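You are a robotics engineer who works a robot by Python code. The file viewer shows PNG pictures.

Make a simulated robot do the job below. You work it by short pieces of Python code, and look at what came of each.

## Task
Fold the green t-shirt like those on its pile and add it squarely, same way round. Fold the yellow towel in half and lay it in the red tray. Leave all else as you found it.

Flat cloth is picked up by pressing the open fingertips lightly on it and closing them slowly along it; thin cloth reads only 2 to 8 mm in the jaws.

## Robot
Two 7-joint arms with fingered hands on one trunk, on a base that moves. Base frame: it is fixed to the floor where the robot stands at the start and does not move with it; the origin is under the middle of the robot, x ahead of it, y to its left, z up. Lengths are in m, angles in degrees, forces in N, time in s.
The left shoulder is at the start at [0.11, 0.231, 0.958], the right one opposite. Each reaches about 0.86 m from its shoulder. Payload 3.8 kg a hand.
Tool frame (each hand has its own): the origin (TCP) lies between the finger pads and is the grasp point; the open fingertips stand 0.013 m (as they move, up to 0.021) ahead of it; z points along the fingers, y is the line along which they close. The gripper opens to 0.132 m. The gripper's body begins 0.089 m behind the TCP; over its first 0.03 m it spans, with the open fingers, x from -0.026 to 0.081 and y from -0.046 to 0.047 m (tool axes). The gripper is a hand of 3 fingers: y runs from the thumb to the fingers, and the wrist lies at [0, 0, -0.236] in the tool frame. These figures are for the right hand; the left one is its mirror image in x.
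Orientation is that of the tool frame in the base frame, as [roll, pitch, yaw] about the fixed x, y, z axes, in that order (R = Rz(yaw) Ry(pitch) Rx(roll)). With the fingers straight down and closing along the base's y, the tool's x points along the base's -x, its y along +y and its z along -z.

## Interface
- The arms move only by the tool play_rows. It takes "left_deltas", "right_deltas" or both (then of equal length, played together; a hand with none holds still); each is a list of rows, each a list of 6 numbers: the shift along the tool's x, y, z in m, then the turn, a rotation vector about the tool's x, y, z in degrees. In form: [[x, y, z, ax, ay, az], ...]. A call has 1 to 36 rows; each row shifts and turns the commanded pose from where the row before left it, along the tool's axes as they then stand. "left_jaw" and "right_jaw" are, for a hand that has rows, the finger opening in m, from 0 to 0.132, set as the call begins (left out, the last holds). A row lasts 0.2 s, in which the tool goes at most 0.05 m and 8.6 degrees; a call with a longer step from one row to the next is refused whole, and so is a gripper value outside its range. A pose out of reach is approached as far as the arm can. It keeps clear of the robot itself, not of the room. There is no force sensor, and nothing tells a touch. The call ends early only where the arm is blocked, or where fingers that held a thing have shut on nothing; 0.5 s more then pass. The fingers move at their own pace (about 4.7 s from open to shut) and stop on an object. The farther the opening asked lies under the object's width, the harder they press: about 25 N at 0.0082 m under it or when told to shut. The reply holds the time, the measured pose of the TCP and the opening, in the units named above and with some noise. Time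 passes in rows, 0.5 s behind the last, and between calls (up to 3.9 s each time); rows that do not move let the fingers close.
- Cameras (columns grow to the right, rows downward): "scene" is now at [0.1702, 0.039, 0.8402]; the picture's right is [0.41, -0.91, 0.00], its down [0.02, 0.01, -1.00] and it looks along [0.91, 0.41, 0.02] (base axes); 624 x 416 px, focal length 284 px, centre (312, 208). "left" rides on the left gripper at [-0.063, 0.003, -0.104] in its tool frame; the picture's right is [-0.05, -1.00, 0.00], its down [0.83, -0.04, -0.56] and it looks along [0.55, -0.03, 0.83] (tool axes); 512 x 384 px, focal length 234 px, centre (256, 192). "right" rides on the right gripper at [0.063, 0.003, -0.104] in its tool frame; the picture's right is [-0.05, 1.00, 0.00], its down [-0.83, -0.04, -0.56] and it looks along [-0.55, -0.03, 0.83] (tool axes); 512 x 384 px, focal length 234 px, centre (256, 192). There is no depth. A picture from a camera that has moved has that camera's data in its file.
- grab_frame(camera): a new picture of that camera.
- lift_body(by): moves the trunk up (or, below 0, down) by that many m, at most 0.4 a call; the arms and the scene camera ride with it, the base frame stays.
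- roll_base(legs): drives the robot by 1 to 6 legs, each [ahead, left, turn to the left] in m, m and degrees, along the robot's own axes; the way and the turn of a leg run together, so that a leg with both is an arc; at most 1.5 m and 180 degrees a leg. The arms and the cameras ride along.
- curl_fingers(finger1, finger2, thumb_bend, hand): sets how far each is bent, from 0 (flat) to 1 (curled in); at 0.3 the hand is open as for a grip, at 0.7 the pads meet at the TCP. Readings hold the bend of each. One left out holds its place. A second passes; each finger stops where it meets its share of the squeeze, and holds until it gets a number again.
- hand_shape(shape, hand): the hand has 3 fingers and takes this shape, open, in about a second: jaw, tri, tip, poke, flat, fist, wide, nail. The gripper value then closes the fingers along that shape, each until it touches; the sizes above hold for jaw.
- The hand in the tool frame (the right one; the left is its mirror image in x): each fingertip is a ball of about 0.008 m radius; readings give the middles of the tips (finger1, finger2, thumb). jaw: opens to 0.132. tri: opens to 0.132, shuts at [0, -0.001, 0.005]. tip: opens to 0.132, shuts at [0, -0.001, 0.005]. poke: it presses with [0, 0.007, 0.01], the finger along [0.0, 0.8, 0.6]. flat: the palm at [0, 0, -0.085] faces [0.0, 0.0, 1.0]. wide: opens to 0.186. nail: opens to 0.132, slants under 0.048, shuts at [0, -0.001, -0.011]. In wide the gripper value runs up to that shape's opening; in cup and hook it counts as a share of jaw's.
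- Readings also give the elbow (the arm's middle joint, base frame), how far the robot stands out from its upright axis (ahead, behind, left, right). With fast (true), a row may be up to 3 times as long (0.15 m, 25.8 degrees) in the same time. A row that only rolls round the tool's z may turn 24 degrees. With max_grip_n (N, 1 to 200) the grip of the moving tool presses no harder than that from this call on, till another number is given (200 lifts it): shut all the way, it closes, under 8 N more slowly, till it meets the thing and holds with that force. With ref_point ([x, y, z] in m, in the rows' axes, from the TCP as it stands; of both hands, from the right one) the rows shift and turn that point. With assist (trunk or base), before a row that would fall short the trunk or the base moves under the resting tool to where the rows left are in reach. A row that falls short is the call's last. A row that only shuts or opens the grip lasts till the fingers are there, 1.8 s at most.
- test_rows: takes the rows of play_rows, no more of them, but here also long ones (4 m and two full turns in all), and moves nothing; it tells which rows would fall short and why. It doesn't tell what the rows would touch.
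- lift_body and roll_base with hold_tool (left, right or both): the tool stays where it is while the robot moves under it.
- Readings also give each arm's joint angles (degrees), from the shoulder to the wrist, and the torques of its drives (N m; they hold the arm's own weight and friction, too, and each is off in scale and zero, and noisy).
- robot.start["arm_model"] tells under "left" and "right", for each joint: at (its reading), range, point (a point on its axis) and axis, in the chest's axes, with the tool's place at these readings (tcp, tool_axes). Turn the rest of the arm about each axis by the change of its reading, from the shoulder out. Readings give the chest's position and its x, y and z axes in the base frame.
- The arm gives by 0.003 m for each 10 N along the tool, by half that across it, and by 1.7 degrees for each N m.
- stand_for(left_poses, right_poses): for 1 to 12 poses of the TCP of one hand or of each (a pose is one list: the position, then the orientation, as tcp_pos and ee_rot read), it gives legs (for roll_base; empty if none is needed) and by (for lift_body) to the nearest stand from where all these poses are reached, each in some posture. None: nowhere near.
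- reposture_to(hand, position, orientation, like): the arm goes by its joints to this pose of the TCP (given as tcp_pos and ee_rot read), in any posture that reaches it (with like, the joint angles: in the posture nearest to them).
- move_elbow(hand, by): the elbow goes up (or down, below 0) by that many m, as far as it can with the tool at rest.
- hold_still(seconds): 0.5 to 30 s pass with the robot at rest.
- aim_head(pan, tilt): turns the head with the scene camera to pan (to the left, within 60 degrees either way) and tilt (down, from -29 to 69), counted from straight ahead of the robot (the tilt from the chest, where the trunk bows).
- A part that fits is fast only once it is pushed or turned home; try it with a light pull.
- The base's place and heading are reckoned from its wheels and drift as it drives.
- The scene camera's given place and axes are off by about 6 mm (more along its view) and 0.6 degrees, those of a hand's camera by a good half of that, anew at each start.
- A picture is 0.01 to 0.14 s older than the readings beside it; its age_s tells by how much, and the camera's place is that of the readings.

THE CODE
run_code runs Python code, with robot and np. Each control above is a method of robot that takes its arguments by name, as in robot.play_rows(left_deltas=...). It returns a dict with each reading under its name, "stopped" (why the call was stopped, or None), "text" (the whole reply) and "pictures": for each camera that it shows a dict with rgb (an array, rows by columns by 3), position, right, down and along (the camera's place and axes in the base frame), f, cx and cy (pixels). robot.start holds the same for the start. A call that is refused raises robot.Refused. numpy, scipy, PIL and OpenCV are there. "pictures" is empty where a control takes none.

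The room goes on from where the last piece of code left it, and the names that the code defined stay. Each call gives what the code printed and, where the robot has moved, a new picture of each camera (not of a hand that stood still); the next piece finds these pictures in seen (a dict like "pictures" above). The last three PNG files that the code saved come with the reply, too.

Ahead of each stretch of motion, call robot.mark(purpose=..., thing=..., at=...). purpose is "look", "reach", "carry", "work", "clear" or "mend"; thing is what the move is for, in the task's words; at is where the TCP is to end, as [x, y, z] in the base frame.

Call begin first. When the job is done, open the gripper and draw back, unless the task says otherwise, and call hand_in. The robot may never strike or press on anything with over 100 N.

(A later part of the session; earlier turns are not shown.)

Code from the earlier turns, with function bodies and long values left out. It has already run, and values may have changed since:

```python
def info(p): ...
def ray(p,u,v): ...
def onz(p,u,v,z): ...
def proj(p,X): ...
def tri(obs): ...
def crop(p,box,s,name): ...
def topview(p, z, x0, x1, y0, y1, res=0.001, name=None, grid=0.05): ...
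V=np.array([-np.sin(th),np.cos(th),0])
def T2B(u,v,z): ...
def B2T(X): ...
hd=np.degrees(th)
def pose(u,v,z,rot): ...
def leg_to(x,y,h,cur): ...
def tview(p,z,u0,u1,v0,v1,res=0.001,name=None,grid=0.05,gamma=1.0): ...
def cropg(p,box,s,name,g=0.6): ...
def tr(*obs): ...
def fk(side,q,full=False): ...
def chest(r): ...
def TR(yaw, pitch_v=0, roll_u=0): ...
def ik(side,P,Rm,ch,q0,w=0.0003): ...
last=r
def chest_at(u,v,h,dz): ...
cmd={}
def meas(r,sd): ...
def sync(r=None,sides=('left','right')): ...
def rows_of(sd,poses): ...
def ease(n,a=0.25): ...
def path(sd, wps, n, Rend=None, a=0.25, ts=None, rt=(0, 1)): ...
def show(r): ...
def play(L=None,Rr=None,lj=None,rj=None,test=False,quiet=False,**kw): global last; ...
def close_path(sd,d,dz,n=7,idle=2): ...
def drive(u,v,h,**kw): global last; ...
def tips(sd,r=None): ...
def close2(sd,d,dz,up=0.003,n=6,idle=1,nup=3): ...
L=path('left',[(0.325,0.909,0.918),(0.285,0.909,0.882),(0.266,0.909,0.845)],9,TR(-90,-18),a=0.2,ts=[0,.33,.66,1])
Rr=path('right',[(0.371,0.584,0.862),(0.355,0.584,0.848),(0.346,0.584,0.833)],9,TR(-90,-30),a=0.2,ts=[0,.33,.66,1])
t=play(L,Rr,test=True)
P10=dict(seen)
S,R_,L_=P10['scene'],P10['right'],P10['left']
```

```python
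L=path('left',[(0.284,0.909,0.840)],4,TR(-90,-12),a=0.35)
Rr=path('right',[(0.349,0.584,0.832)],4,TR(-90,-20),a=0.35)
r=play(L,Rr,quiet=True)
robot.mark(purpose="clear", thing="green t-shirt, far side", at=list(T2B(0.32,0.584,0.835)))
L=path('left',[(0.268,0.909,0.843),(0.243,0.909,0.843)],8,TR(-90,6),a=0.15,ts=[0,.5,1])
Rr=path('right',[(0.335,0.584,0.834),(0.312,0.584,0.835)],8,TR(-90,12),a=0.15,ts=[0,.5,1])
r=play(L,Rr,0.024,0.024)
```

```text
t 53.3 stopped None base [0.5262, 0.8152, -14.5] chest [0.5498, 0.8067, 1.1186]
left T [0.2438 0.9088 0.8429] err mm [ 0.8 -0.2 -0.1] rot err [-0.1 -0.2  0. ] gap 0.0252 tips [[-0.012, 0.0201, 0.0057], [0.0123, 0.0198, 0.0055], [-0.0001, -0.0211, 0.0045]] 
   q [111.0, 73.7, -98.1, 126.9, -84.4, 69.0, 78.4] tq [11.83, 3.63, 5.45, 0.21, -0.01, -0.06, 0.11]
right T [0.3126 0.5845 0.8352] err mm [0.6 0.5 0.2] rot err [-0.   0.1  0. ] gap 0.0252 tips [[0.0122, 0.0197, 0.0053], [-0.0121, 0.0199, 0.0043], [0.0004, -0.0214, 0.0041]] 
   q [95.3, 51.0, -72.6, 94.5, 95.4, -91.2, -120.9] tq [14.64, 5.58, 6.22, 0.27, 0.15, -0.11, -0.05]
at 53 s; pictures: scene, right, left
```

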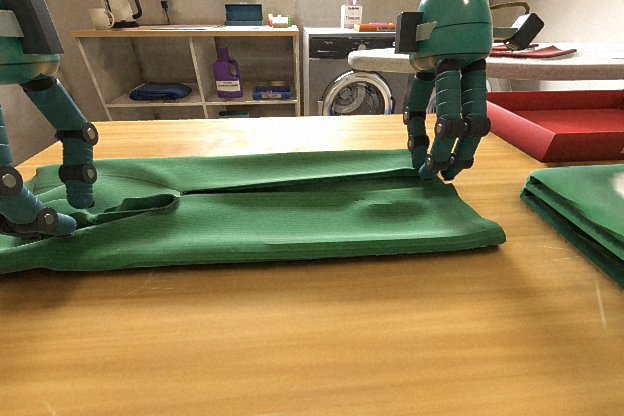

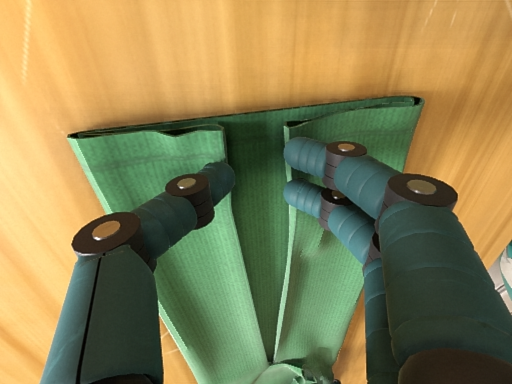

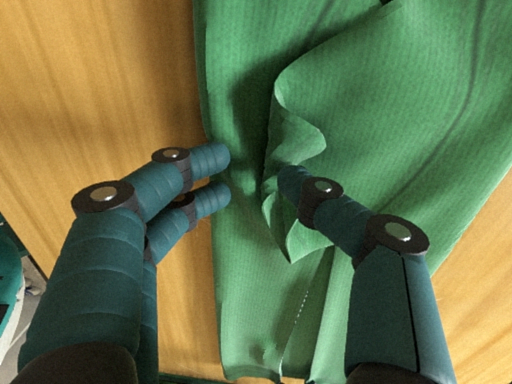

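```python
def segd(a,b,c,d):
    s=np.linspace(0,1,12)[:,None]; A=a+(b-a)*s; B=c+(d-c)*s
    return np.min(np.linalg.norm(A[:,None]-B[None],axis=2))
def geom(sd,q,ch):
    c,C=ch; P,Rt,pts=fk(sd,q,True); w=lambda x:B2T(c+C@x)
    return dict(sh=w(pts[1]),el=w(pts[3]),wr=w(P+Rt@[0,0,-0.236]),tcp=w(P),cam=w(P+Rt@[0.063*(1 if sd=='right' else -1),0,-0.104]))
def evalp(st,pl,pr,ql,qr):
    ch=chest_at(*st); ql,el=ik('left',T2B(*pl[0]),pl[1],ch,ql); qr,er=ik('right',T2B(*pr[0]),pr[1],ch,qr)
    gl,gr=geom('left',ql,ch),geom('right',qr,ch)
    c,C=ch; head=B2T(c+C@[0.16,0,-0.10]); t0=B2T(c+C@[0.03,0,0]); t1=B2T(c+C@[0.03,0,-0.2])
    dd=lambda g:min(segd(g['el'],g['wr'],head,head),segd(g['wr'],g['tcp'],head,head))
    dt=lambda g:min(segd(g['el'],g['wr'],t0,t1),segd(g['wr'],g['tcp'],t0,t1))
    da=min(segd(gl[a],gl[b],gr[c_],gr[d]) for a,b in(('el','wr'),('wr','tcp')) for c_,d in(('el','wr'),('wr','tcp')))
    print('  L',np.round(ql),round(el,3),' R',np.round(qr),round(er,3),'arms %.2f head %.2f %.2f torso %.2f %.2f'%(da,dd(gl),dd(gr),dt(gl),dt(gr)))
    return ql,qr
print(TR(0,0,10)[:,2]@V)  # roll_u>0: fingers point to +v, wrist leans to -v
for h,ru,v1,v2 in [(15,-0.17,0.62,0.82),(25,-0.18,0.55,0.75),(35,-0.19,0.48,0.70)]:
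  for yr in (180,0):
    print(h,ru,v1,v2,'right yaw',yr)
    ql=np.array([105,70,-95,120,-85,70,150.]); qr=np.array([95,50,-72,95,90,-90,-30. if yr==180 else -170])
    for rv,v,z,ro in [(v1,0.575,0.82,8),(v1,0.70,1.02,0),(v2,1.03,0.845,-20),(v2,0.85,1.08,0)]:
        ql,qr=evalp((ru,rv,h,-0.06),((0.232,v,z),TR(0,-5,ro)),((0.365,v,z),TR(yr,5,ro)),ql,qr)
```

```text
0.1736481776669302
15 -0.17 0.62 0.82 right yaw 180
  L [  97.    3.  -68.   84. -115.  104.  172.] 0.0  R [ 86.  63. -68.  98.  91. -78. -21.] 0.0 arms 0.13 head 0.23 0.42 torso 0.31 0.49
  L [105.  29. -47. 105. -92. 115. 171.] 0.0  R [ 115.   43.  -66.   75.  102. -104.  -14.] 0.0 arms 0.13 head 0.27 0.40 torso 0.35 0.45
  L [  66.   53.  -39.  115. -100.   88.  140.] 0.0  R [114.  -6. -87.  11.  94. -98. -36.] 0.022 arms 0.12 head 0.33 0.24 torso 0.43 0.29
  L [119.  25. -50.  94. -85. 113. 172.] 0.0  R [ 122.   51.  -71.   78.  110. -106.  -17.] 0.0 arms 0.13 head 0.29 0.41 torso 0.34 0.47
15 -0.17 0.62 0.82 right yaw 0
  L [  97.    3.  -68.   84. -115.  104.  172.] 0.0  R [ 134.   57. -136.  114.   90.  -32. -172.] 0.054 arms 0.10 head 0.23 0.37 torso 0.31 0.43
  L [105.  29. -47. 105. -92. 115. 171.] 0.0  R [ 106.   41.  -51.   89.   90. -110. -172.] 0.055 arms 0.10 head 0.27 0.37 torso 0.35 0.44
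  L [  66.   53.  -39.  115. -100.   88.  140.] 0.0  R [ 114.   15.  -88.   63.   90.  -89. -172.] 0.083 arms 0.10 head 0.33 0.33 torso 0.43 0.37
  L [119.  25. -50.  94. -85. 113. 172.] 0.0  R [ 109.   48.  -47.   92.   97. -115. -172.] 0.058 arms 0.10 head 0.29 0.38 torso 0.34 0.45
25 -0.18 0.55 0.75 right yaw 180
  L [119.   8. -93.  84. -91.  78. 167.] 0.0  R [ 85.  67. -67. 100.  91. -76. -14.] 0.0 arms 0.13 head 0.26 0.43 torso 0.31 0.50
  L [127.  39. -77.  98. -75.  88. 152.] 0.0  R [ 114.   46.  -66.   73.  101. -103.  -10.] 0.0 arms 0.13 head 0.30 0.43 torso 0.37 0.46
  L [ 97.  59. -78. 100. -78.  65. 122.] 0.0  R [113.  -0. -86.  11.  94. -96. -32.] 0.035 arms 0.12 head 0.38 0.27 torso 0.47 0.31
  L [136.  33. -76.  90. -68.  91. 153.] 0.0  R [ 122.   55.  -72.   77.  110. -105.  -12.] 0.0 arms 0.13 head 0.31 0.43 torso 0.37 0.48
25 -0.18 0.55 0.75 right yaw 0
  L [119.   8. -93.  84. -91.  78. 167.] 0.0  R [ 119.   68. -115.  112.   90.  -49. -172.] 0.042 arms 0.12 head 0.26 0.39 torso 0.31 0.46
  L [127.  39. -77.  98. -75.  88. 152.] 0.0  R [ 105.   45.  -52.   85.   90. -110. -172.] 0.044 arms 0.11 head 0.30 0.41 torso 0.37 0.46
  L [ 97.  59. -78. 100. -78.  65. 122.] 0.0  R [ 112.   19.  -87.   57.   90.  -89. -172.] 0.084 arms 0.10 head 0.38 0.34 torso 0.47 0.38
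  L [136.  33. -76.  90. -68.  91. 153.] 0.0  R [ 108.   52.  -48.   88.   97. -115. -172.] 0.044 arms 0.11 head 0.31 0.41 torso 0.37 0.47
35 -0.19 0.48 0.7 right yaw 180
  L [119.   7. -92.  80. -91.  76. 155.] 0.0  R [ 83.  72. -67. 100.  92. -74.  -8.] 0.0 arms 0.13 head 0.26 0.45 torso 0.31 0.51
  L [127.  34. -77.  87. -76.  88. 136.] 0.0  R [ 113.   49.  -67.   69.  100. -103.   -8.] 0.0 arms 0.13 head 0.34 0.46 torso 0.40 0.47
  L [ 99.  45. -76.  80. -75.  72. 107.] 0.0  R [111.   7. -86.  11.  95. -96. -30.] 0.037 arms 0.12 head 0.41 0.29 torso 0.46 0.34
  L [136.  26. -75.  80. -69.  92. 140.] 0.0  R [ 121.   62.  -73.   78.  110. -105.   -8.] 0.0 arms 0.13 head 0.33 0.46 torso 0.38 0.50
35 -0.19 0.48 0.7 right yaw 0
  L [119.   7. -92.  80. -91.  76. 155.] 0.0  R [ 106.   74.  -98.  109.   90.  -58. -172.] 0.032 arms 0.12 head 0.26 0.42 torso 0.31 0.48
  L [127.  34. -77.  87. -76.  88. 136.] 0.0  R [ 105.   49.  -53.   80.   90. -108. -172.] 0.037 arms 0.11 head 0.34 0.44 torso 0.40 0.48
  L [ 99.  45. -76.  80. -75.  72. 107.] 0.0  R [ 110.   25.  -85.   54.   90.  -90. -172.] 0.082 arms 0.10 head 0.41 0.37 torso 0.46 0.40
  L [136.  26. -75.  80. -69.  92. 140.] 0.0  R [ 106.   58.  -48.   87.   98. -115. -172.] 0.034 arms 0.11 head 0.33 0.44 torso 0.38 0.49
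at 53 s; pictures: none, as the robot has not moved
```

```python
robot.mark(purpose="clear", thing="green t-shirt, far sleeve", at=list(T2B(0.24,0.93,0.97)))
L=path('left',[(0.218,0.912,0.839),(0.200,0.914,0.842),(0.205,0.92,0.88),(0.25,0.93,0.97)],12,TR(-90,0),a=0.15,ts=[0,.25,.45,.65,1],rt=(0.45,1))
Rr=path('right',[(0.305,0.584,0.84),(0.31,0.584,0.88),(0.33,0.58,0.96)],12,TR(-135,0),a=0.15,ts=[0,.2,.5,1],rt=(0.3,1))
t=play(L,Rr,test=True)
if 'every row' in t['text']: r=play(L,Rr,None,0.036)
```

```text
every row is in reach
left fingertips at the last pose, as now bent (base frame): [[0.926, 0.941, 0.965], [0.922, 0.917, 0.965], [0.965, 0.922, 0.966]]
right fingertips at the last pose, as now bent (base frame): [[0.942, 0.577, 0.955], [0.962, 0.591, 0.955], [0.975, 0.55, 0.956]]
t 56.3 stopped None base [0.5262, 0.8152, -14.5] chest [0.5501, 0.8064, 1.1177]
left T [0.2501 0.9298 0.9701] err mm [ 0.1 -0.2  0.1] rot err [-0.1  0.3  0. ] gap 0.0252 tips [[-0.012, 0.0201, 0.0057], [0.0123, 0.0198, 0.0055], [-0.0001, -0.0211, 0.0045]] 
   q [124.3, 84.7, -89.5, 130.1, -71.6, 81.5, 74.2] tq [11.03, 1.43, 5.34, -1.32, -0.11, 0.03, 0.12]
right T [0.3306 0.5804 0.9601] err mm [0.6 0.4 0.1] rot err [ 0.2 -0.1  0. ] gap 0.0367 tips [[0.0111, 0.0258, 0.0051], [-0.0123, 0.0262, 0.0041], [0.0, -0.0267, 0.005]] 
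   q [107.6, 58.7, -68.5, 102.8, 98.2, -94.4, -71.1] tq [13.46, 5.27, 6.53, -1.13, 0.14, 0.06, -0.14]
at 56 s; pictures: scene, right, left
```

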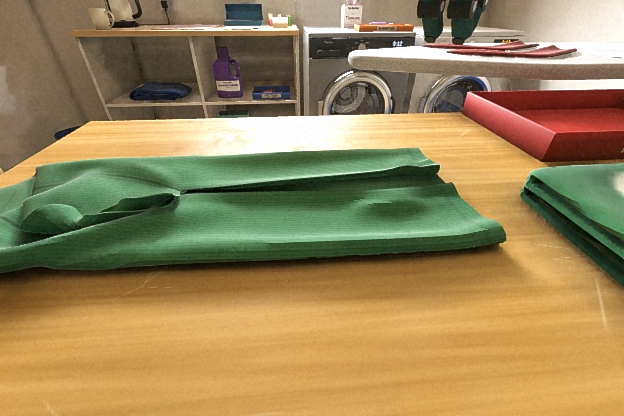

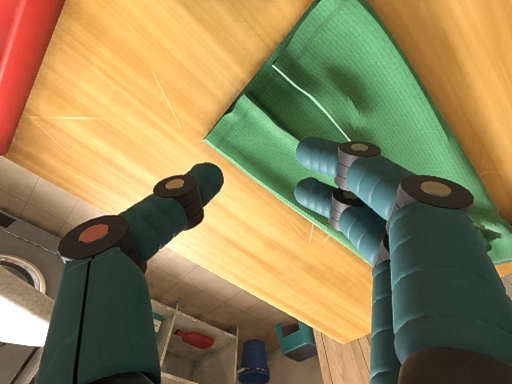

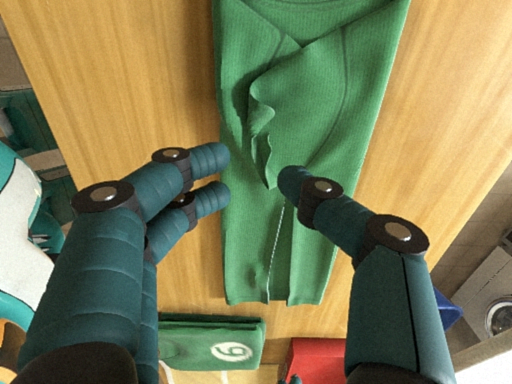

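```python
P11=dict(seen); S,R_,L_=P11['scene'],P11['right'],P11['left']
tview(L_,0.812,0.1,0.5,0.5,1.12,0.0005,'a.png')
tview(R_,0.810,0.1,0.5,0.45,0.85,0.0005,'b.png')
```

```text
at 56 s; pictures: a.png, b.png
```

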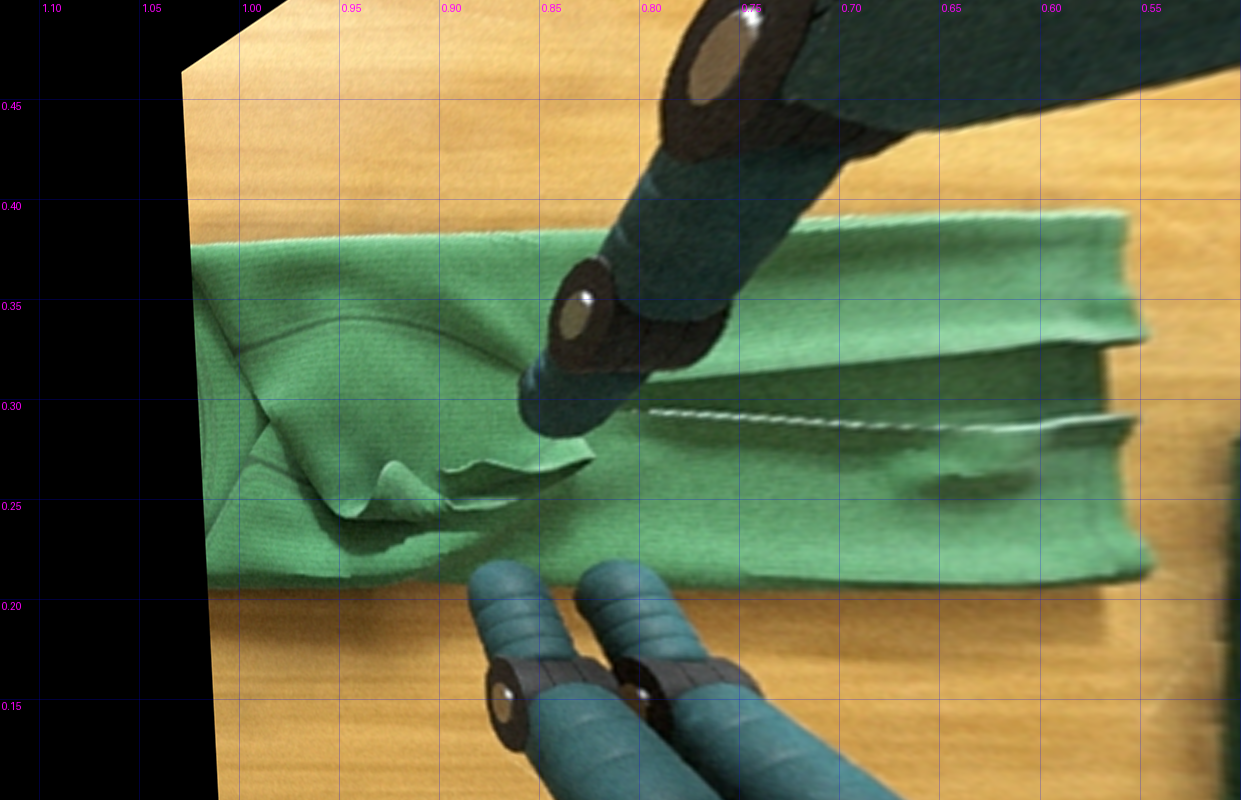

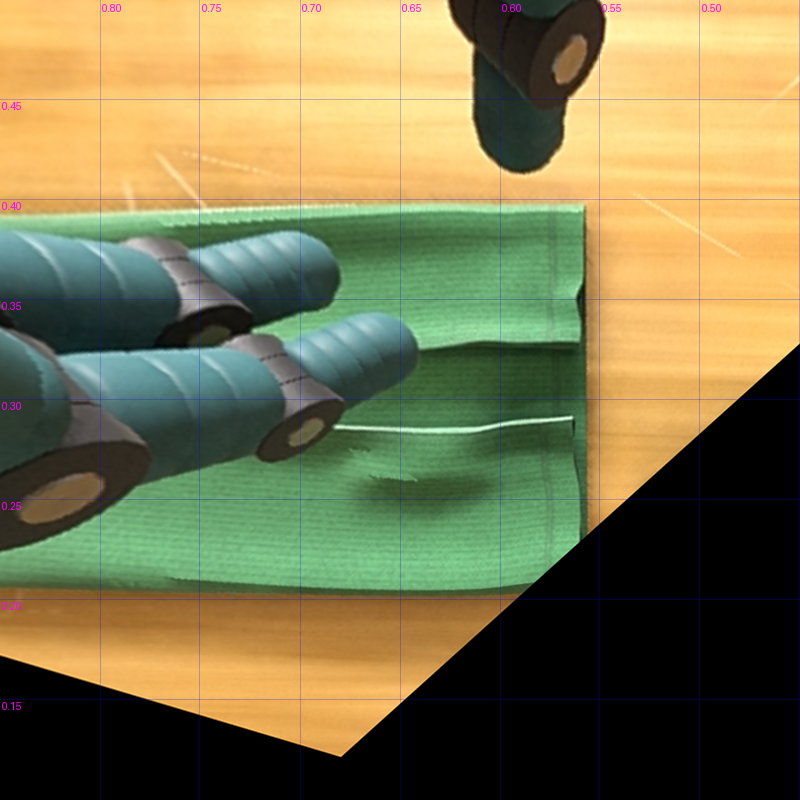

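```python
for h,ru,v1,v2 in [(30,-0.16,0.53,0.77),(33,-0.165,0.52,0.76)]:
    print(h,ru,v1,v2)
    ql=np.array([120,20,-90,100,-85,75,150.]); qr=np.array([95,50,-72,95,90,-90,-30.])
    for rv,v,z,ro,du in [(v1,0.568,0.82,9,0),(v1,0.69,1.0,0,0),(v2,1.02,0.85,-20,-0.009),(v2,1.04,0.825,-18,-0.009),(v2,0.9,1.06,0,-0.009)]:
        ql,qr=evalp((ru,rv,h,-0.06),((0.232+du,v,z),TR(0,-3,ro)),((0.372+du,v,z),TR(180,3,ro)),ql,qr)
print('place')
for st in [(-0.24,0.404,0,-0.06),(-0.27,0.404,0,-0.06)]:
    ql=np.array([110,70,-90,100,-80,80,60.]); qr=np.array([95,50,-72,95,90,-90,60.])
    for u,z,pi in [(0.30,1.10,0),(0.2,1.05,-5),(0.07,0.875,-20),(0.02,0.88,-10)]:
        ql,qr=evalp(st,((u,0.474,z),TR(-90,pi,-3)),((u,0.334,z),TR(90,pi,3)),ql,qr)
```

```text
30 -0.16 0.53 0.77
  L [122.   4. -94.  84. -88.  77. 165.] 0.0  R [ 82.  75. -67. 109.  89. -71.  -7.] 0.0 arms 0.14 head 0.25 0.42 torso 0.29 0.49
  L [127.  36. -79.  98. -74.  86. 150.] 0.0  R [ 111.   53.  -67.   84.  100. -100.   -3.] 0.0 arms 0.14 head 0.29 0.42 torso 0.36 0.48
  L [101.  52. -80. 102. -78.  65. 127.] 0.0  R [ 109.   13.  -81.   32.   90. -103.  -20.] 0.0 arms 0.14 head 0.33 0.32 torso 0.44 0.36
  L [ 99.  52. -82. 100. -80.  64. 125.] 0.0  R [110.   2. -86.  11.  93. -98. -30.] 0.002 arms 0.13 head 0.35 0.27 torso 0.44 0.32
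  L [135.  33. -77.  94. -67.  89. 151.] 0.0  R [ 118.   59.  -69.   87.  108. -103.   -2.] 0.0 arms 0.14 head 0.28 0.42 torso 0.35 0.49
33 -0.165 0.52 0.76
  L [122.   2. -93.  81. -88.  77. 161.] 0.0  R [ 81.  78. -68. 110.  90. -70.  -6.] 0.0 arms 0.14 head 0.25 0.43 torso 0.29 0.50
  L [127.  33. -79.  94. -74.  86. 146.] 0.0  R [ 110.   56.  -67.   85.  101. -100.   -2.] 0.0 arms 0.14 head 0.30 0.43 torso 0.37 0.49
  L [101.  48. -80.  96. -77.  67. 123.] 0.0  R [ 108.   17.  -81.   33.   91. -103.  -18.] 0.0 arms 0.14 head 0.34 0.33 torso 0.44 0.38
  L [100.  48. -81.  95. -79.  66. 121.] 0.0  R [109.   5. -82.  11.  90. -99. -29.] 0.0 arms 0.13 head 0.36 0.28 torso 0.45 0.33
  L [135.  31. -77.  91. -67.  90. 147.] 0.0  R [ 115.   61.  -65.   88.  106. -105.   -1.] 0.0 arms 0.14 head 0.29 0.42 torso 0.36 0.49
place
  L [131.  48. -80.  74. -66.  98.  57.] 0.0  R [ 121.   45.  -62.   74.  102. -108.   60.] 0.0 arms 0.14 head 0.43 0.43 torso 0.46 0.46
  L [129.  59. -79. 110. -69.  87.  79.] 0.0  R [ 115.   55.  -60.  109.  103. -100.   83.] 0.0 arms 0.14 head 0.32 0.32 torso 0.38 0.38
  L [ 170.   17. -139.  144. -126.   22.  166.] 0.014  R [  84.   37.  -61.  144.   64. -115.  113.] 0.018 arms 0.13 head 0.15 0.16 torso 0.20 0.20
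  L [ 170.   22. -135.  144.  -92.   17.  133.] 0.021  R [  84.   34.  -57.  144.   77. -115.  120.] 0.023 arms 0.12 head 0.13 0.13 torso 0.20 0.20
  L [130.  44. -81.  64. -68.  99.  51.] 0.0  R [ 122.   41.  -64.   64.  100. -108.   53.] 0.0 arms 0.14 head 0.45 0.45 torso 0.45 0.45
  L [128.  57. -80. 103. -70.  88.  74.] 0.0  R [ 115.   53.  -61.  103.  101. -100.   77.] 0.0 arms 0.14 head 0.35 0.35 torso 0.41 0.41
  L [ 163.   26. -138.  144. -126.   31.  157.] 0.0  R [  78.   40.  -56.  144.   58. -115.  105.] 0.002 arms 0.14 head 0.17 0.17 torso 0.22 0.22
  L [ 170.   23. -140.  144. -106.   15.  142.] 0.006  R [  80.   37.  -53.  144.   73. -115.  113.] 0.008 arms 0.13 head 0.15 0.16 torso 0.21 0.22
at 56 s; pictures: none, as the robot has not moved
```

```python
robot.mark(purpose="reach", thing="green t-shirt, hem", at=list(T2B(0.372,0.568,0.86)))
r=drive(-0.167,0.54,33)
for sd in cmd: print(sd,B2T(cmd[sd][0]))
L=path('left',[(0.19,0.72,0.94),(0.232,0.568,0.86)],13,TR(0,-3,9),a=0.25,rt=(0,0.9))
Rr=path('right',[(0.365,0.60,0.92),(0.372,0.568,0.86)],13,TR(180,3,9),a=0.25,rt=(0,0.9))
print(np.abs(np.array(rows_of('left',L))).max(0),np.abs(np.array(rows_of('right',Rr))).max(0))
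t=play(L,Rr,test=True)
```

```text
drive [-0.076 -0.201 37.67 ] -> [-0.1716  0.5398] 34.430146136540046 None
left [0.0221 0.932  0.9703]
right [0.3051 0.7117 0.9601]
[0.0477 0.0401 0.0175 1.1458 0.1312 5.7989] [0.0146 0.0178 0.0164 1.067  0.4767 9.6136]
every row is in reach
left fingertips at the last pose, as now bent (base frame): [[0.85, 0.556, 0.851], [0.873, 0.552, 0.853], [0.868, 0.594, 0.859]]
right fingertips at the last pose, as now bent (base frame): [[0.995, 0.577, 0.86], [1.019, 0.573, 0.858], [0.998, 0.523, 0.852]]
at 59 s; pictures: scene, right, left
```

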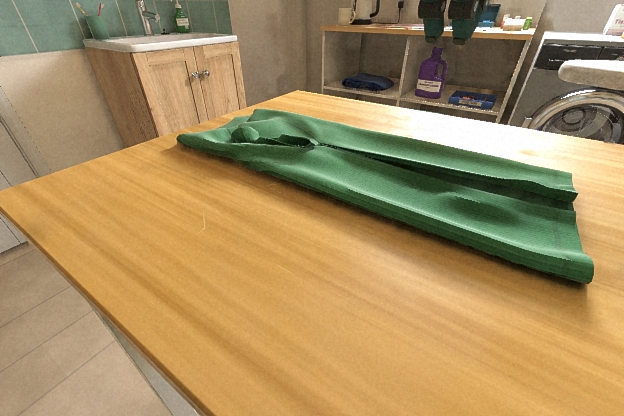

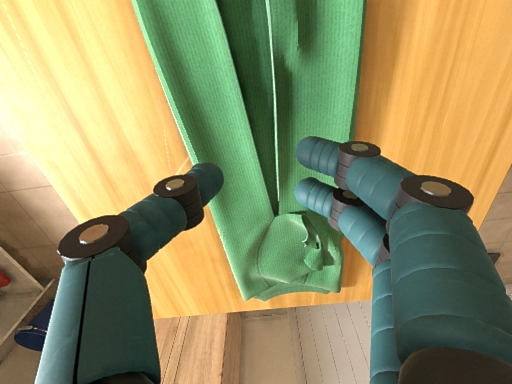

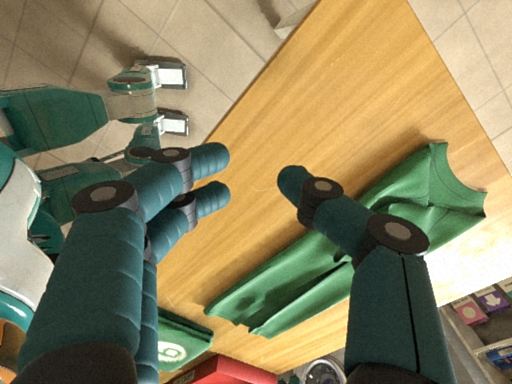

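```python
P12=dict(seen); S,R_,L_=P12['scene'],P12['right'],P12['left']
def camray_tool(u,v):
    return np.array([0.063,0.003,-0.104]),np.array([-0.55,-0.03,0.83])+np.array([-0.05,1,0])*(u-256)/234+np.array([-0.83,-0.04,-0.56])*(v-192)/234
for nm,uv,x in [('DIP g36',(359,147),0.023),('PIP g36',(436,188),0.024),('thDIP',(175,184),0.011),('thPIP',(95,234),0.012),('DIP g0',(310,147),0.023),('PIP g0',(379,184),0.024)]:
    o,d=camray_tool(*uv); print(nm,o+d*(x-o[0])/d[0])
for uv in [(0,212),(100,308),(207,416),(0,182),(150,136),(301,91)]: print('S edge',B2T(onz(S,*uv,0.802)))
for uv in [(322,0),(210,138),(407,0),(512,170)]: print('L edge',B2T(onz(L_,*uv,0.802)))
tview(L_,0.812,0.0,0.5,0.4,1.12,0.0006,'a.png')
tview(S,0.812,0.0,0.5,0.4,1.12,0.0006,'b.png')
tview(R_,0.812,0.0,0.5,0.4,1.12,0.0006,'c.png')
```

```text
DIP g36 [ 0.023   0.0435 -0.013 ]
PIP g36 [ 0.024   0.0532 -0.047 ]
thDIP [ 0.011  -0.0356 -0.0164]
thPIP [ 0.012  -0.0527 -0.048 ]
DIP g0 [ 0.023   0.0237 -0.0107]
PIP g0 [ 0.024   0.0384 -0.0436]
S edge [0.0042 1.0333 0.802 ]
S edge [0.0075 0.8345 0.802 ]
S edge [0.0078 0.7252 0.802 ]
S edge [0.0229 1.1108 0.802 ]
S edge [0.2024 1.1058 0.802 ]
S edge [0.5781 1.087  0.802 ]
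L edge [0.0044 1.038  0.802 ]
L edge [0.0062 0.865  0.802 ]
L edge [0.0608 1.0891 0.802 ]
L edge [0.3233 1.0947 0.802 ]
at 59 s; pictures: a.png, b.png, c.png
```

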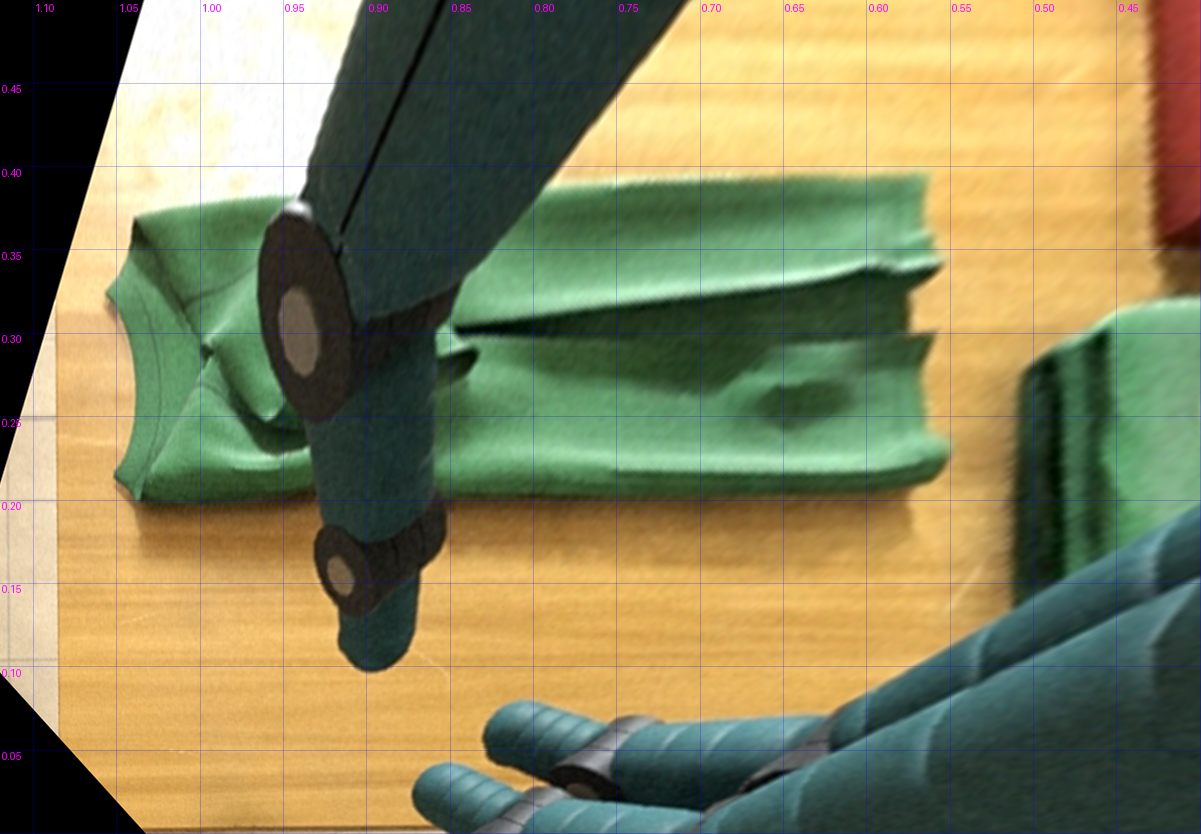

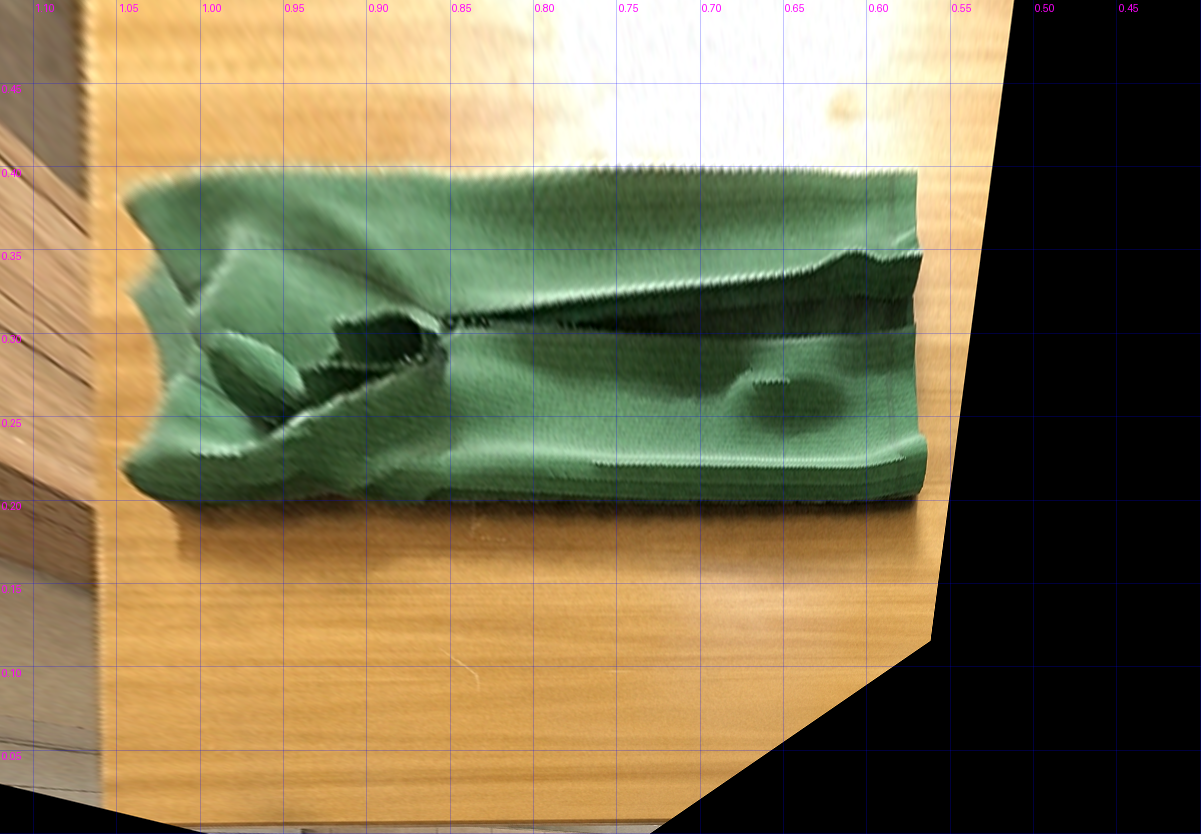

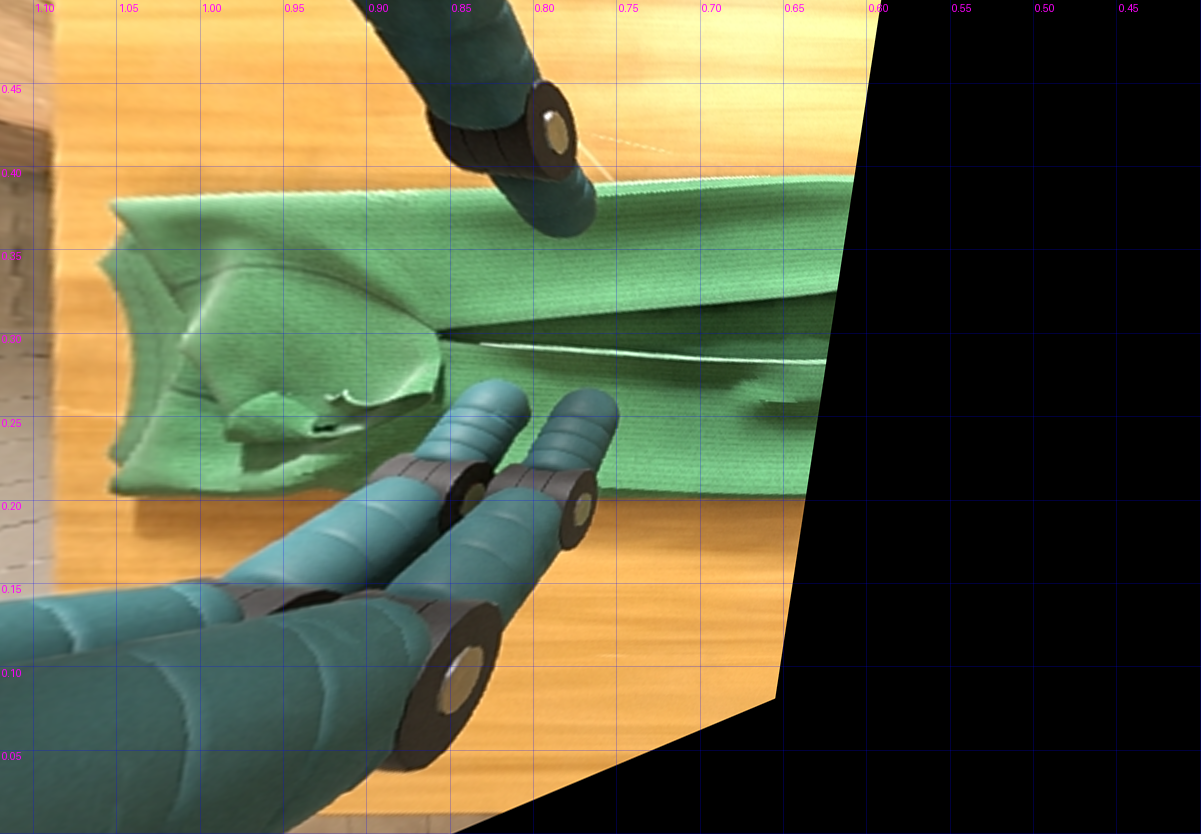

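```python
L=path('left',[(0.19,0.72,0.94),(0.232,0.577,0.86)],16,TR(0,-3,9),a=0.25,rt=(0,0.9))
Rr=path('right',[(0.365,0.60,0.92),(0.370,0.577,0.86)],16,TR(180,3,9),a=0.25,rt=(0,0.9))
def steps(sd,Pp):
    a=np.array(rows_of(sd,Pp)); return round(np.linalg.norm(a[:,:3],axis=1).max(),4),round(np.linalg.norm(a[:,3:],axis=1).max(),2)
print(steps('left',L),steps('right',Rr))
r=play(L,Rr,0.036,0.036)
```

```text
(np.float64(0.0385), np.float64(4.8)) (np.float64(0.019), np.float64(7.87))
t 62.5 stopped None base [0.4617, 0.6131, 24.7] chest [0.4897, 0.6256, 1.1173]
left T [0.2319 0.5774 0.8601] err mm [-0.1  0.4  0.1] rot err [0. 0. 0.] gap 0.0365 tips [[-0.0126, 0.0254, 0.0047], [0.012, 0.0267, 0.0048], [0.0, -0.0265, 0.004]] 
   q [132.1, 0.7, -95.0, 78.3, -76.8, 74.9, 157.5] tq [13.75, 6.85, 5.13, -1.31, -0.19, 0.06, 0.1]
right T [0.3697 0.5771 0.8602] err mm [-0.3  0.1  0.2] rot err [0.1 0.1 0.1] gap 0.0367 tips [[0.0111, 0.0258, 0.0051], [-0.0123, 0.0262, 0.0041], [0.0, -0.0267, 0.005]] 
   q [87.8, 85.8, -71.0, 113.5, 96.4, -70.2, -7.9] tq [9.3, 6.99, 6.1, 0.05, 0.08, 0.17, -0.13]
at 62 s; pictures: scene, right, left
```

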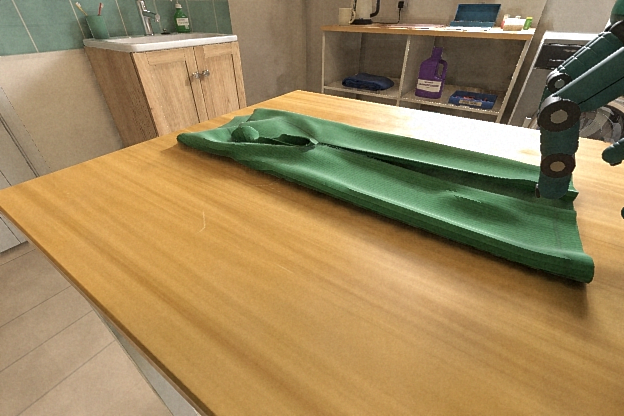

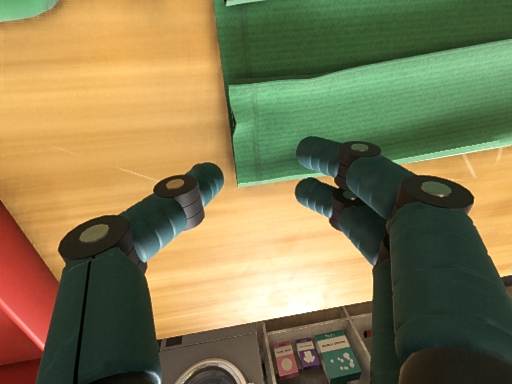

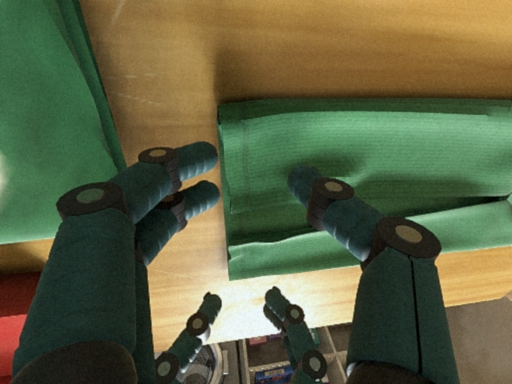

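```python
P13=dict(seen); S,R_,L_=P13['scene'],P13['right'],P13['left']
print('R',B2T(onz(R_,238,187,0.807)),B2T(onz(R_,224,80,0.805)),B2T(onz(R_,229,85,0.815)))
print('L',B2T(onz(L_,219,104,0.807)),B2T(onz(L_,229,281,0.807)),B2T(onz(L_,222,160,0.807)))
print(tr((R_,238,187),(L_,229,281)), tr((R_,229,85),(L_,228,246)))
print(tips('left'));print(tips('right'))
```

```text
R [0.4007 0.5676 0.807 ] [0.3259 0.5665 0.805 ] [0.3279 0.5688 0.815 ]
L [0.207  0.5609 0.807 ] [0.3995 0.5655 0.807 ] [0.2465 0.5617 0.807 ]
(array([0.4013, 0.5666, 0.8058]), [array([-1.4,  0.2]), array([ 1. , -0.1])]) (array([0.3276, 0.5666, 0.8182]), [array([-3.6,  0.3]), array([ 2.4, -0.1])])
[[0.2198 0.553  0.8508]
 [0.2444 0.5518 0.8518]
 [0.2319 0.6042 0.8603]]
[[0.3585 0.6033 0.8598]
 [0.3819 0.6036 0.8596]
 [0.3693 0.5515 0.8511]]
at 62 s; pictures: none, as the robot has not moved
```

```python
L=path('left',[(0.233,0.571,0.8178)],5,a=0.4)
Rr=path('right',[(0.371,0.577,0.8188)],5,a=0.4)
r=play(L,Rr); print(tips('left'));print(tips('right'))
```

```text
t 63.9 stopped None base [0.4617, 0.6131, 24.7] chest [0.4891, 0.6255, 1.1174]
left T [0.2331 0.5707 0.8188] err mm [ 0.1 -0.3  1. ] rot err [-0.2 -0.   0. ] gap 0.0365 tips [[-0.0119, 0.0253, 0.0044], [0.012, 0.0267, 0.0048], [0.0, -0.0265, 0.004]] 
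   q [128.5, -2.9, -98.2, 75.3, -79.3, 72.0, 157.8] tq [12.47, 6.55, 4.42, -1.08, -0.18, 0.15, 0.06]
right T [0.3709 0.577  0.821 ] err mm [-0.1  0.   2.2] rot err [-0.1 -0.   0.1] gap 0.037 tips [[0.0111, 0.0258, 0.0051], [-0.0123, 0.0262, 0.0041], [0.0, -0.0267, 0.005]] 
   q [83.9, 83.4, -72.5, 111.9, 92.3, -66.5, -7.8] tq [8.67, 6.97, 4.68, -0.14, -0.11, 0.29, -0.07]
[[0.2217 0.5463 0.81  ]
 [0.2456 0.545  0.8106]
 [0.2331 0.5975 0.8189]]
[[0.3597 0.6033 0.8205]
 [0.3832 0.6035 0.8204]
 [0.3705 0.5514 0.8119]]
at 64 s; pictures: scene, right, left
```

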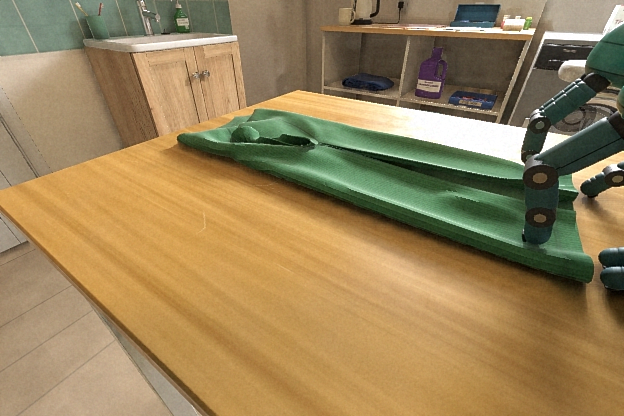

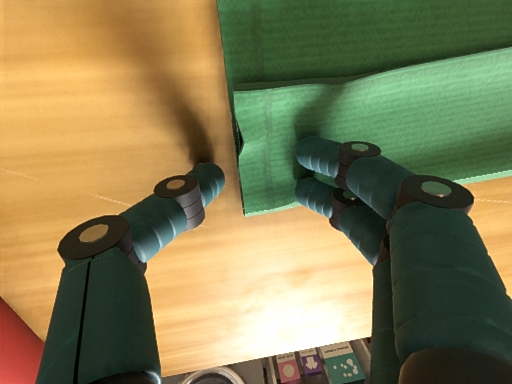

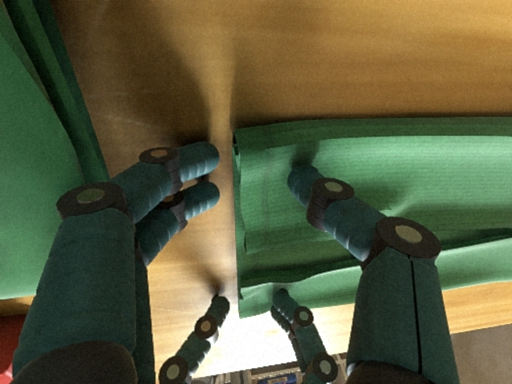

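```python
robot.mark(purpose="work", thing="green t-shirt, pinch the hem", at=list(T2B(0.371,0.594,0.821)))
r=play(close2('left',(0,0.017),-0.0007),close2('right',(0,0.017),-0.0003),0.0,0.0)
```

```text
t 66.5 stopped None base [0.4617, 0.6132, 24.7] chest [0.4896, 0.6257, 1.1173]
left T [0.2333 0.5883 0.8207] err mm [0.3 0.3 0.6] rot err [-0.1 -0.   0. ] gap 0.0 tips [[-0.0118, 0.0062, 0.0058], [0.0122, 0.0053, 0.0048], [-0.0003, -0.0081, 0.0051]] 
   q [128.4, -0.1, -98.7, 78.1, -79.8, 71.5, 157.7] tq [14.04, 6.51, 5.22, -1.53, -0.01, 0.17, 0.08]
right T [0.3711 0.5944 0.8226] err mm [0.1 0.4 1.1] rot err [0.1 0.  0.1] gap 0.0 tips [[0.0123, 0.0042, 0.0057], [-0.0117, 0.0039, 0.0052], [0.0008, -0.0091, 0.0055]] 
   q [85.0, 80.7, -72.2, 110.5, 91.9, -67.6, -6.5] tq [10.23, 7.22, 5.97, -0.63, 0.09, -0.07, -0.06]
at 67 s; pictures: scene, right, left
```

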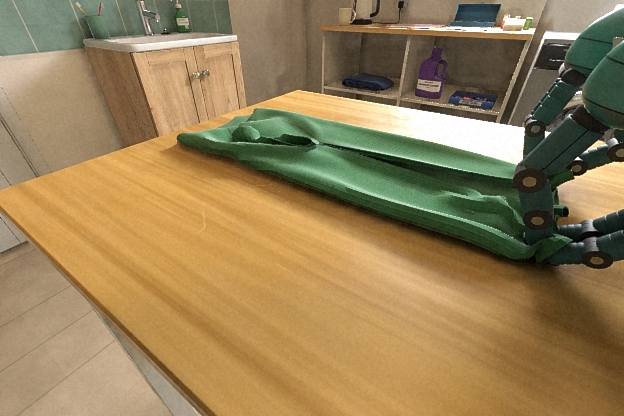

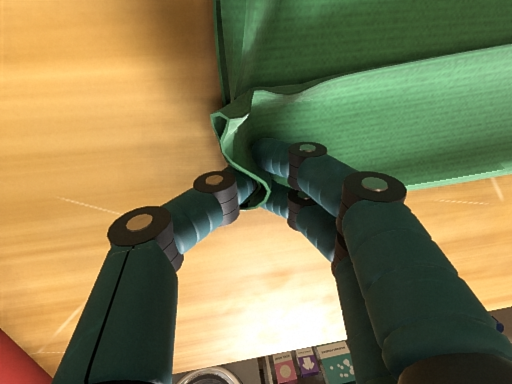

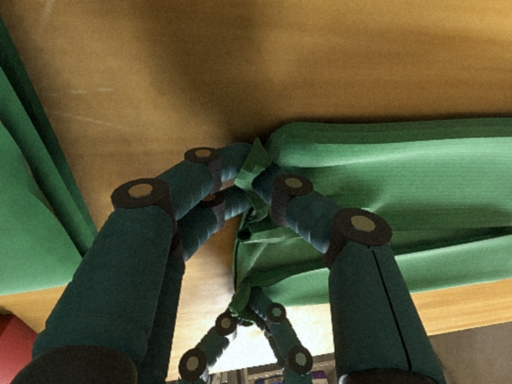

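```python
robot.mark(purpose="work", thing="green t-shirt, fold in half", at=list(T2B(0.363,1.03,0.85)))
L=path('left',[(0.232,0.61,0.865),(0.230,0.65,0.92),(0.228,0.705,0.968)],10,TR(0,-3,0),a=0.25)
Rr=path('right',[(0.370,0.616,0.866),(0.368,0.656,0.921),(0.367,0.711,0.969)],10,TR(180,3,0),a=0.25)
t=play(L,Rr,test=True)
if 'every row' in t['text']: r=play(L,Rr)
ql=np.array(last['left_joint angles']); qr=np.array(last['right_joint angles'])
for st in [(-0.1716,0.79,34.4,-0.062),(-0.16,0.79,34.4,-0.062)]:
    for v,z,ro in [(1.025,0.85,-25),(1.05,0.825,-18)]:
        evalp(st,((0.223,v,z),TR(0,-3,ro)),((0.36,v,z),TR(180,3,ro)),ql,qr)
```

```text
every row is in reach
left fingertips at the last pose, as now bent (base frame): [[0.871, 0.704, 0.962], [0.895, 0.701, 0.964], [0.885, 0.715, 0.963]]
right fingertips at the last pose, as now bent (base frame): [[1.01, 0.696, 0.964], [1.034, 0.692, 0.964], [1.02, 0.682, 0.965]]
t 69.1 stopped None base [0.4617, 0.6131, 24.7] chest [0.4896, 0.6255, 1.1179]
left T [0.2283 0.7053 0.9684] err mm [0.3 0.3 0.4] rot err [ 0.2 -0.  -0.1] gap 0.0 tips [[-0.0118, 0.0062, 0.0058], [0.0122, 0.0053, 0.0048], [0.0004, -0.0065, 0.0046]] 
   q [132.3, 30.0, -88.6, 93.6, -70.6, 77.1, 144.2] tq [15.37, 5.58, 6.09, -1.5, 0.01, -0.01, 0.12]
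right T [0.3676 0.7112 0.9698] err mm [0.6 0.2 0.8] rot err [0.4 0.  0.1] gap 0.0 tips [[0.0123, 0.0042, 0.0057], [-0.0116, 0.003, 0.005], [0.0008, -0.0091, 0.0055]] 
   q [109.0, 59.5, -71.0, 88.8, 101.1, -94.6, -1.1] tq [14.53, 5.89, 6.51, -0.61, -0.04, 0.04, -0.11]
  L [106.  44. -86.  93. -68.  61. 119.] 0.0  R [ 108.   22.  -84.   41.   93. -106.  -15.] 0.0 arms 0.14 head 0.34 0.36 torso 0.43 0.40
  L [108.  44. -91.  93. -73.  60. 121.] 0.0  R [107.  22. -83.  41.  93. -99. -15.] 0.0 arms 0.14 head 0.35 0.35 torso 0.43 0.40
  L [106.  46. -86.  96. -69.  60. 120.] 0.0  R [ 108.   23.  -84.   45.   94. -106.  -12.] 0.0 arms 0.14 head 0.33 0.36 torso 0.43 0.40
  L [108.  45. -91.  96. -74.  59. 123.] 0.0  R [106.  23. -83.  45.  93. -99. -12.] 0.0 arms 0.14 head 0.34 0.36 torso 0.43 0.40
at 69 s; pictures: scene, right, left
```

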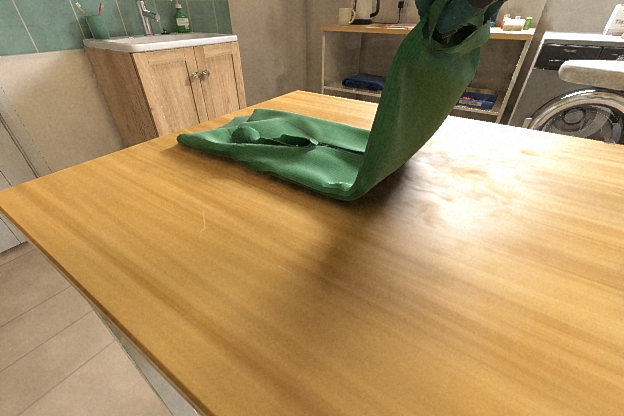

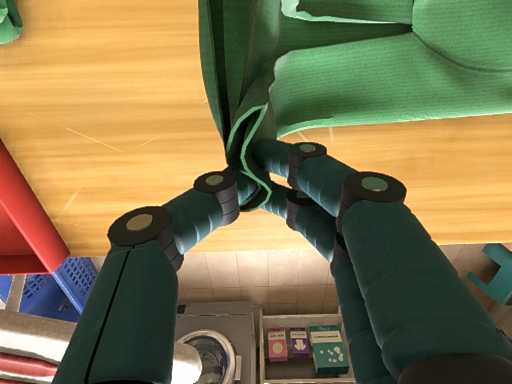

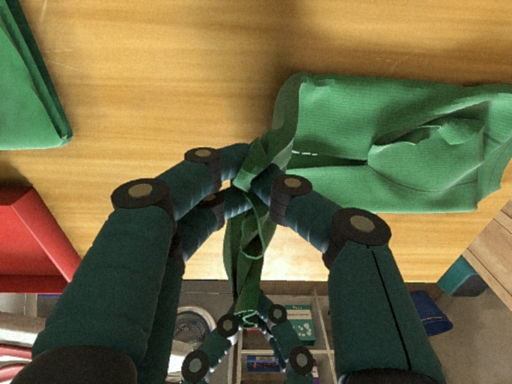

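```python
x,y,hh=last['robot x, y, heading']; b=B2T([x,y,0])
r=drive(b[0],b[1]+0.238,hh-hd); show(r)
```

```text
drive [0.135 0.196 0.   ] -> [-0.1629  0.779 ] 34.63014613654005 None
t 72.0 stopped None base [0.5111, 0.8476, 24.8] chest [0.5337, 0.8617, 1.1179]
left T [0.2312 0.947  0.9677] err mm [0. 0. 0.] rot err [ 0. -0.  0.] gap 0.0 tips [[-0.0118, 0.0062, 0.0058], [0.0122, 0.0053, 0.0048], [0.0004, -0.0065, 0.0046]] 
   q [132.2, 30.1, -88.6, 93.7, -70.7, 77.0, 144.2] tq [16.0, 5.17, 6.15, -1.91, 0.01, 0.07, 0.09]
right T [0.3701 0.953  0.9696] err mm [0. 0. 0.] rot err [ 0. -0. -0.] gap 0.0 tips [[0.0123, 0.0042, 0.0057], [-0.0116, 0.003, 0.005], [0.0008, -0.0091, 0.0055]] 
   q [109.2, 59.1, -71.1, 88.3, 101.2, -95.1, -1.2] tq [14.61, 5.49, 6.3, -1.14, 0.06, -0.06, -0.07]
at 72 s; pictures: scene, right, left
```

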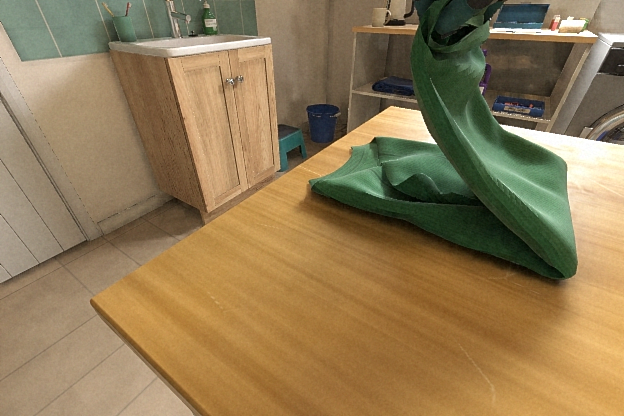

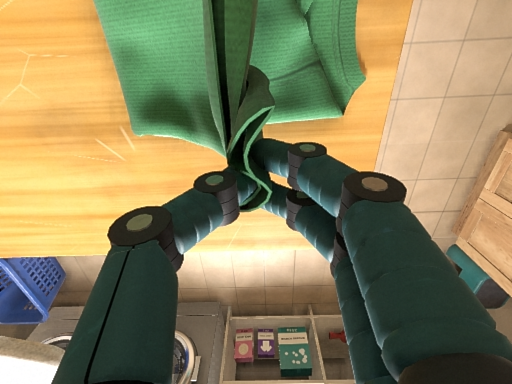

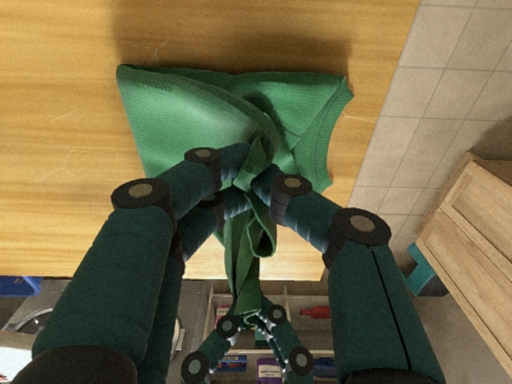

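```python
P14=dict(seen); S,R_,L_=P14['scene'],P14['right'],P14['left']
tview(L_,0.812,0.1,0.5,0.7,1.15,0.0005,'a.png')
tview(R_,0.812,0.1,0.5,0.7,1.15,0.0005,'b.png')
print('near shoulder',tr((L_,345,77),(S,309,181)))
print('far collar',tr((L_,332,183),(R_,366,80),(S,352,147)))
print('far shoulder',tr((R_,343,113),(S,375,138)))
print('fold near',B2T(onz(L_,117,68,0.812)),B2T(onz(S,577,272,0.812)),'fold far',B2T(onz(R_,134,134,0.812)))
```

```text
near shoulder (array([0.2017, 1.0345, 0.8216]), [array([ 4.1, -1.6]), array([3.6, 1. ])])
far collar (array([0.3415, 1.0625, 0.8028]), [array([3.3, 2.3]), array([-4.6, -1.1]), array([-0.1,  0.8])])
far shoulder (array([0.3739, 1.0438, 0.8117]), [array([-1.2,  0.3]), array([-0.8, -0.3])])
fold near [0.209  0.8101 0.812 ] [0.217  0.8156 0.812 ] fold far [0.3858 0.8095 0.812 ]
at 72 s; pictures: a.png, b.png
```

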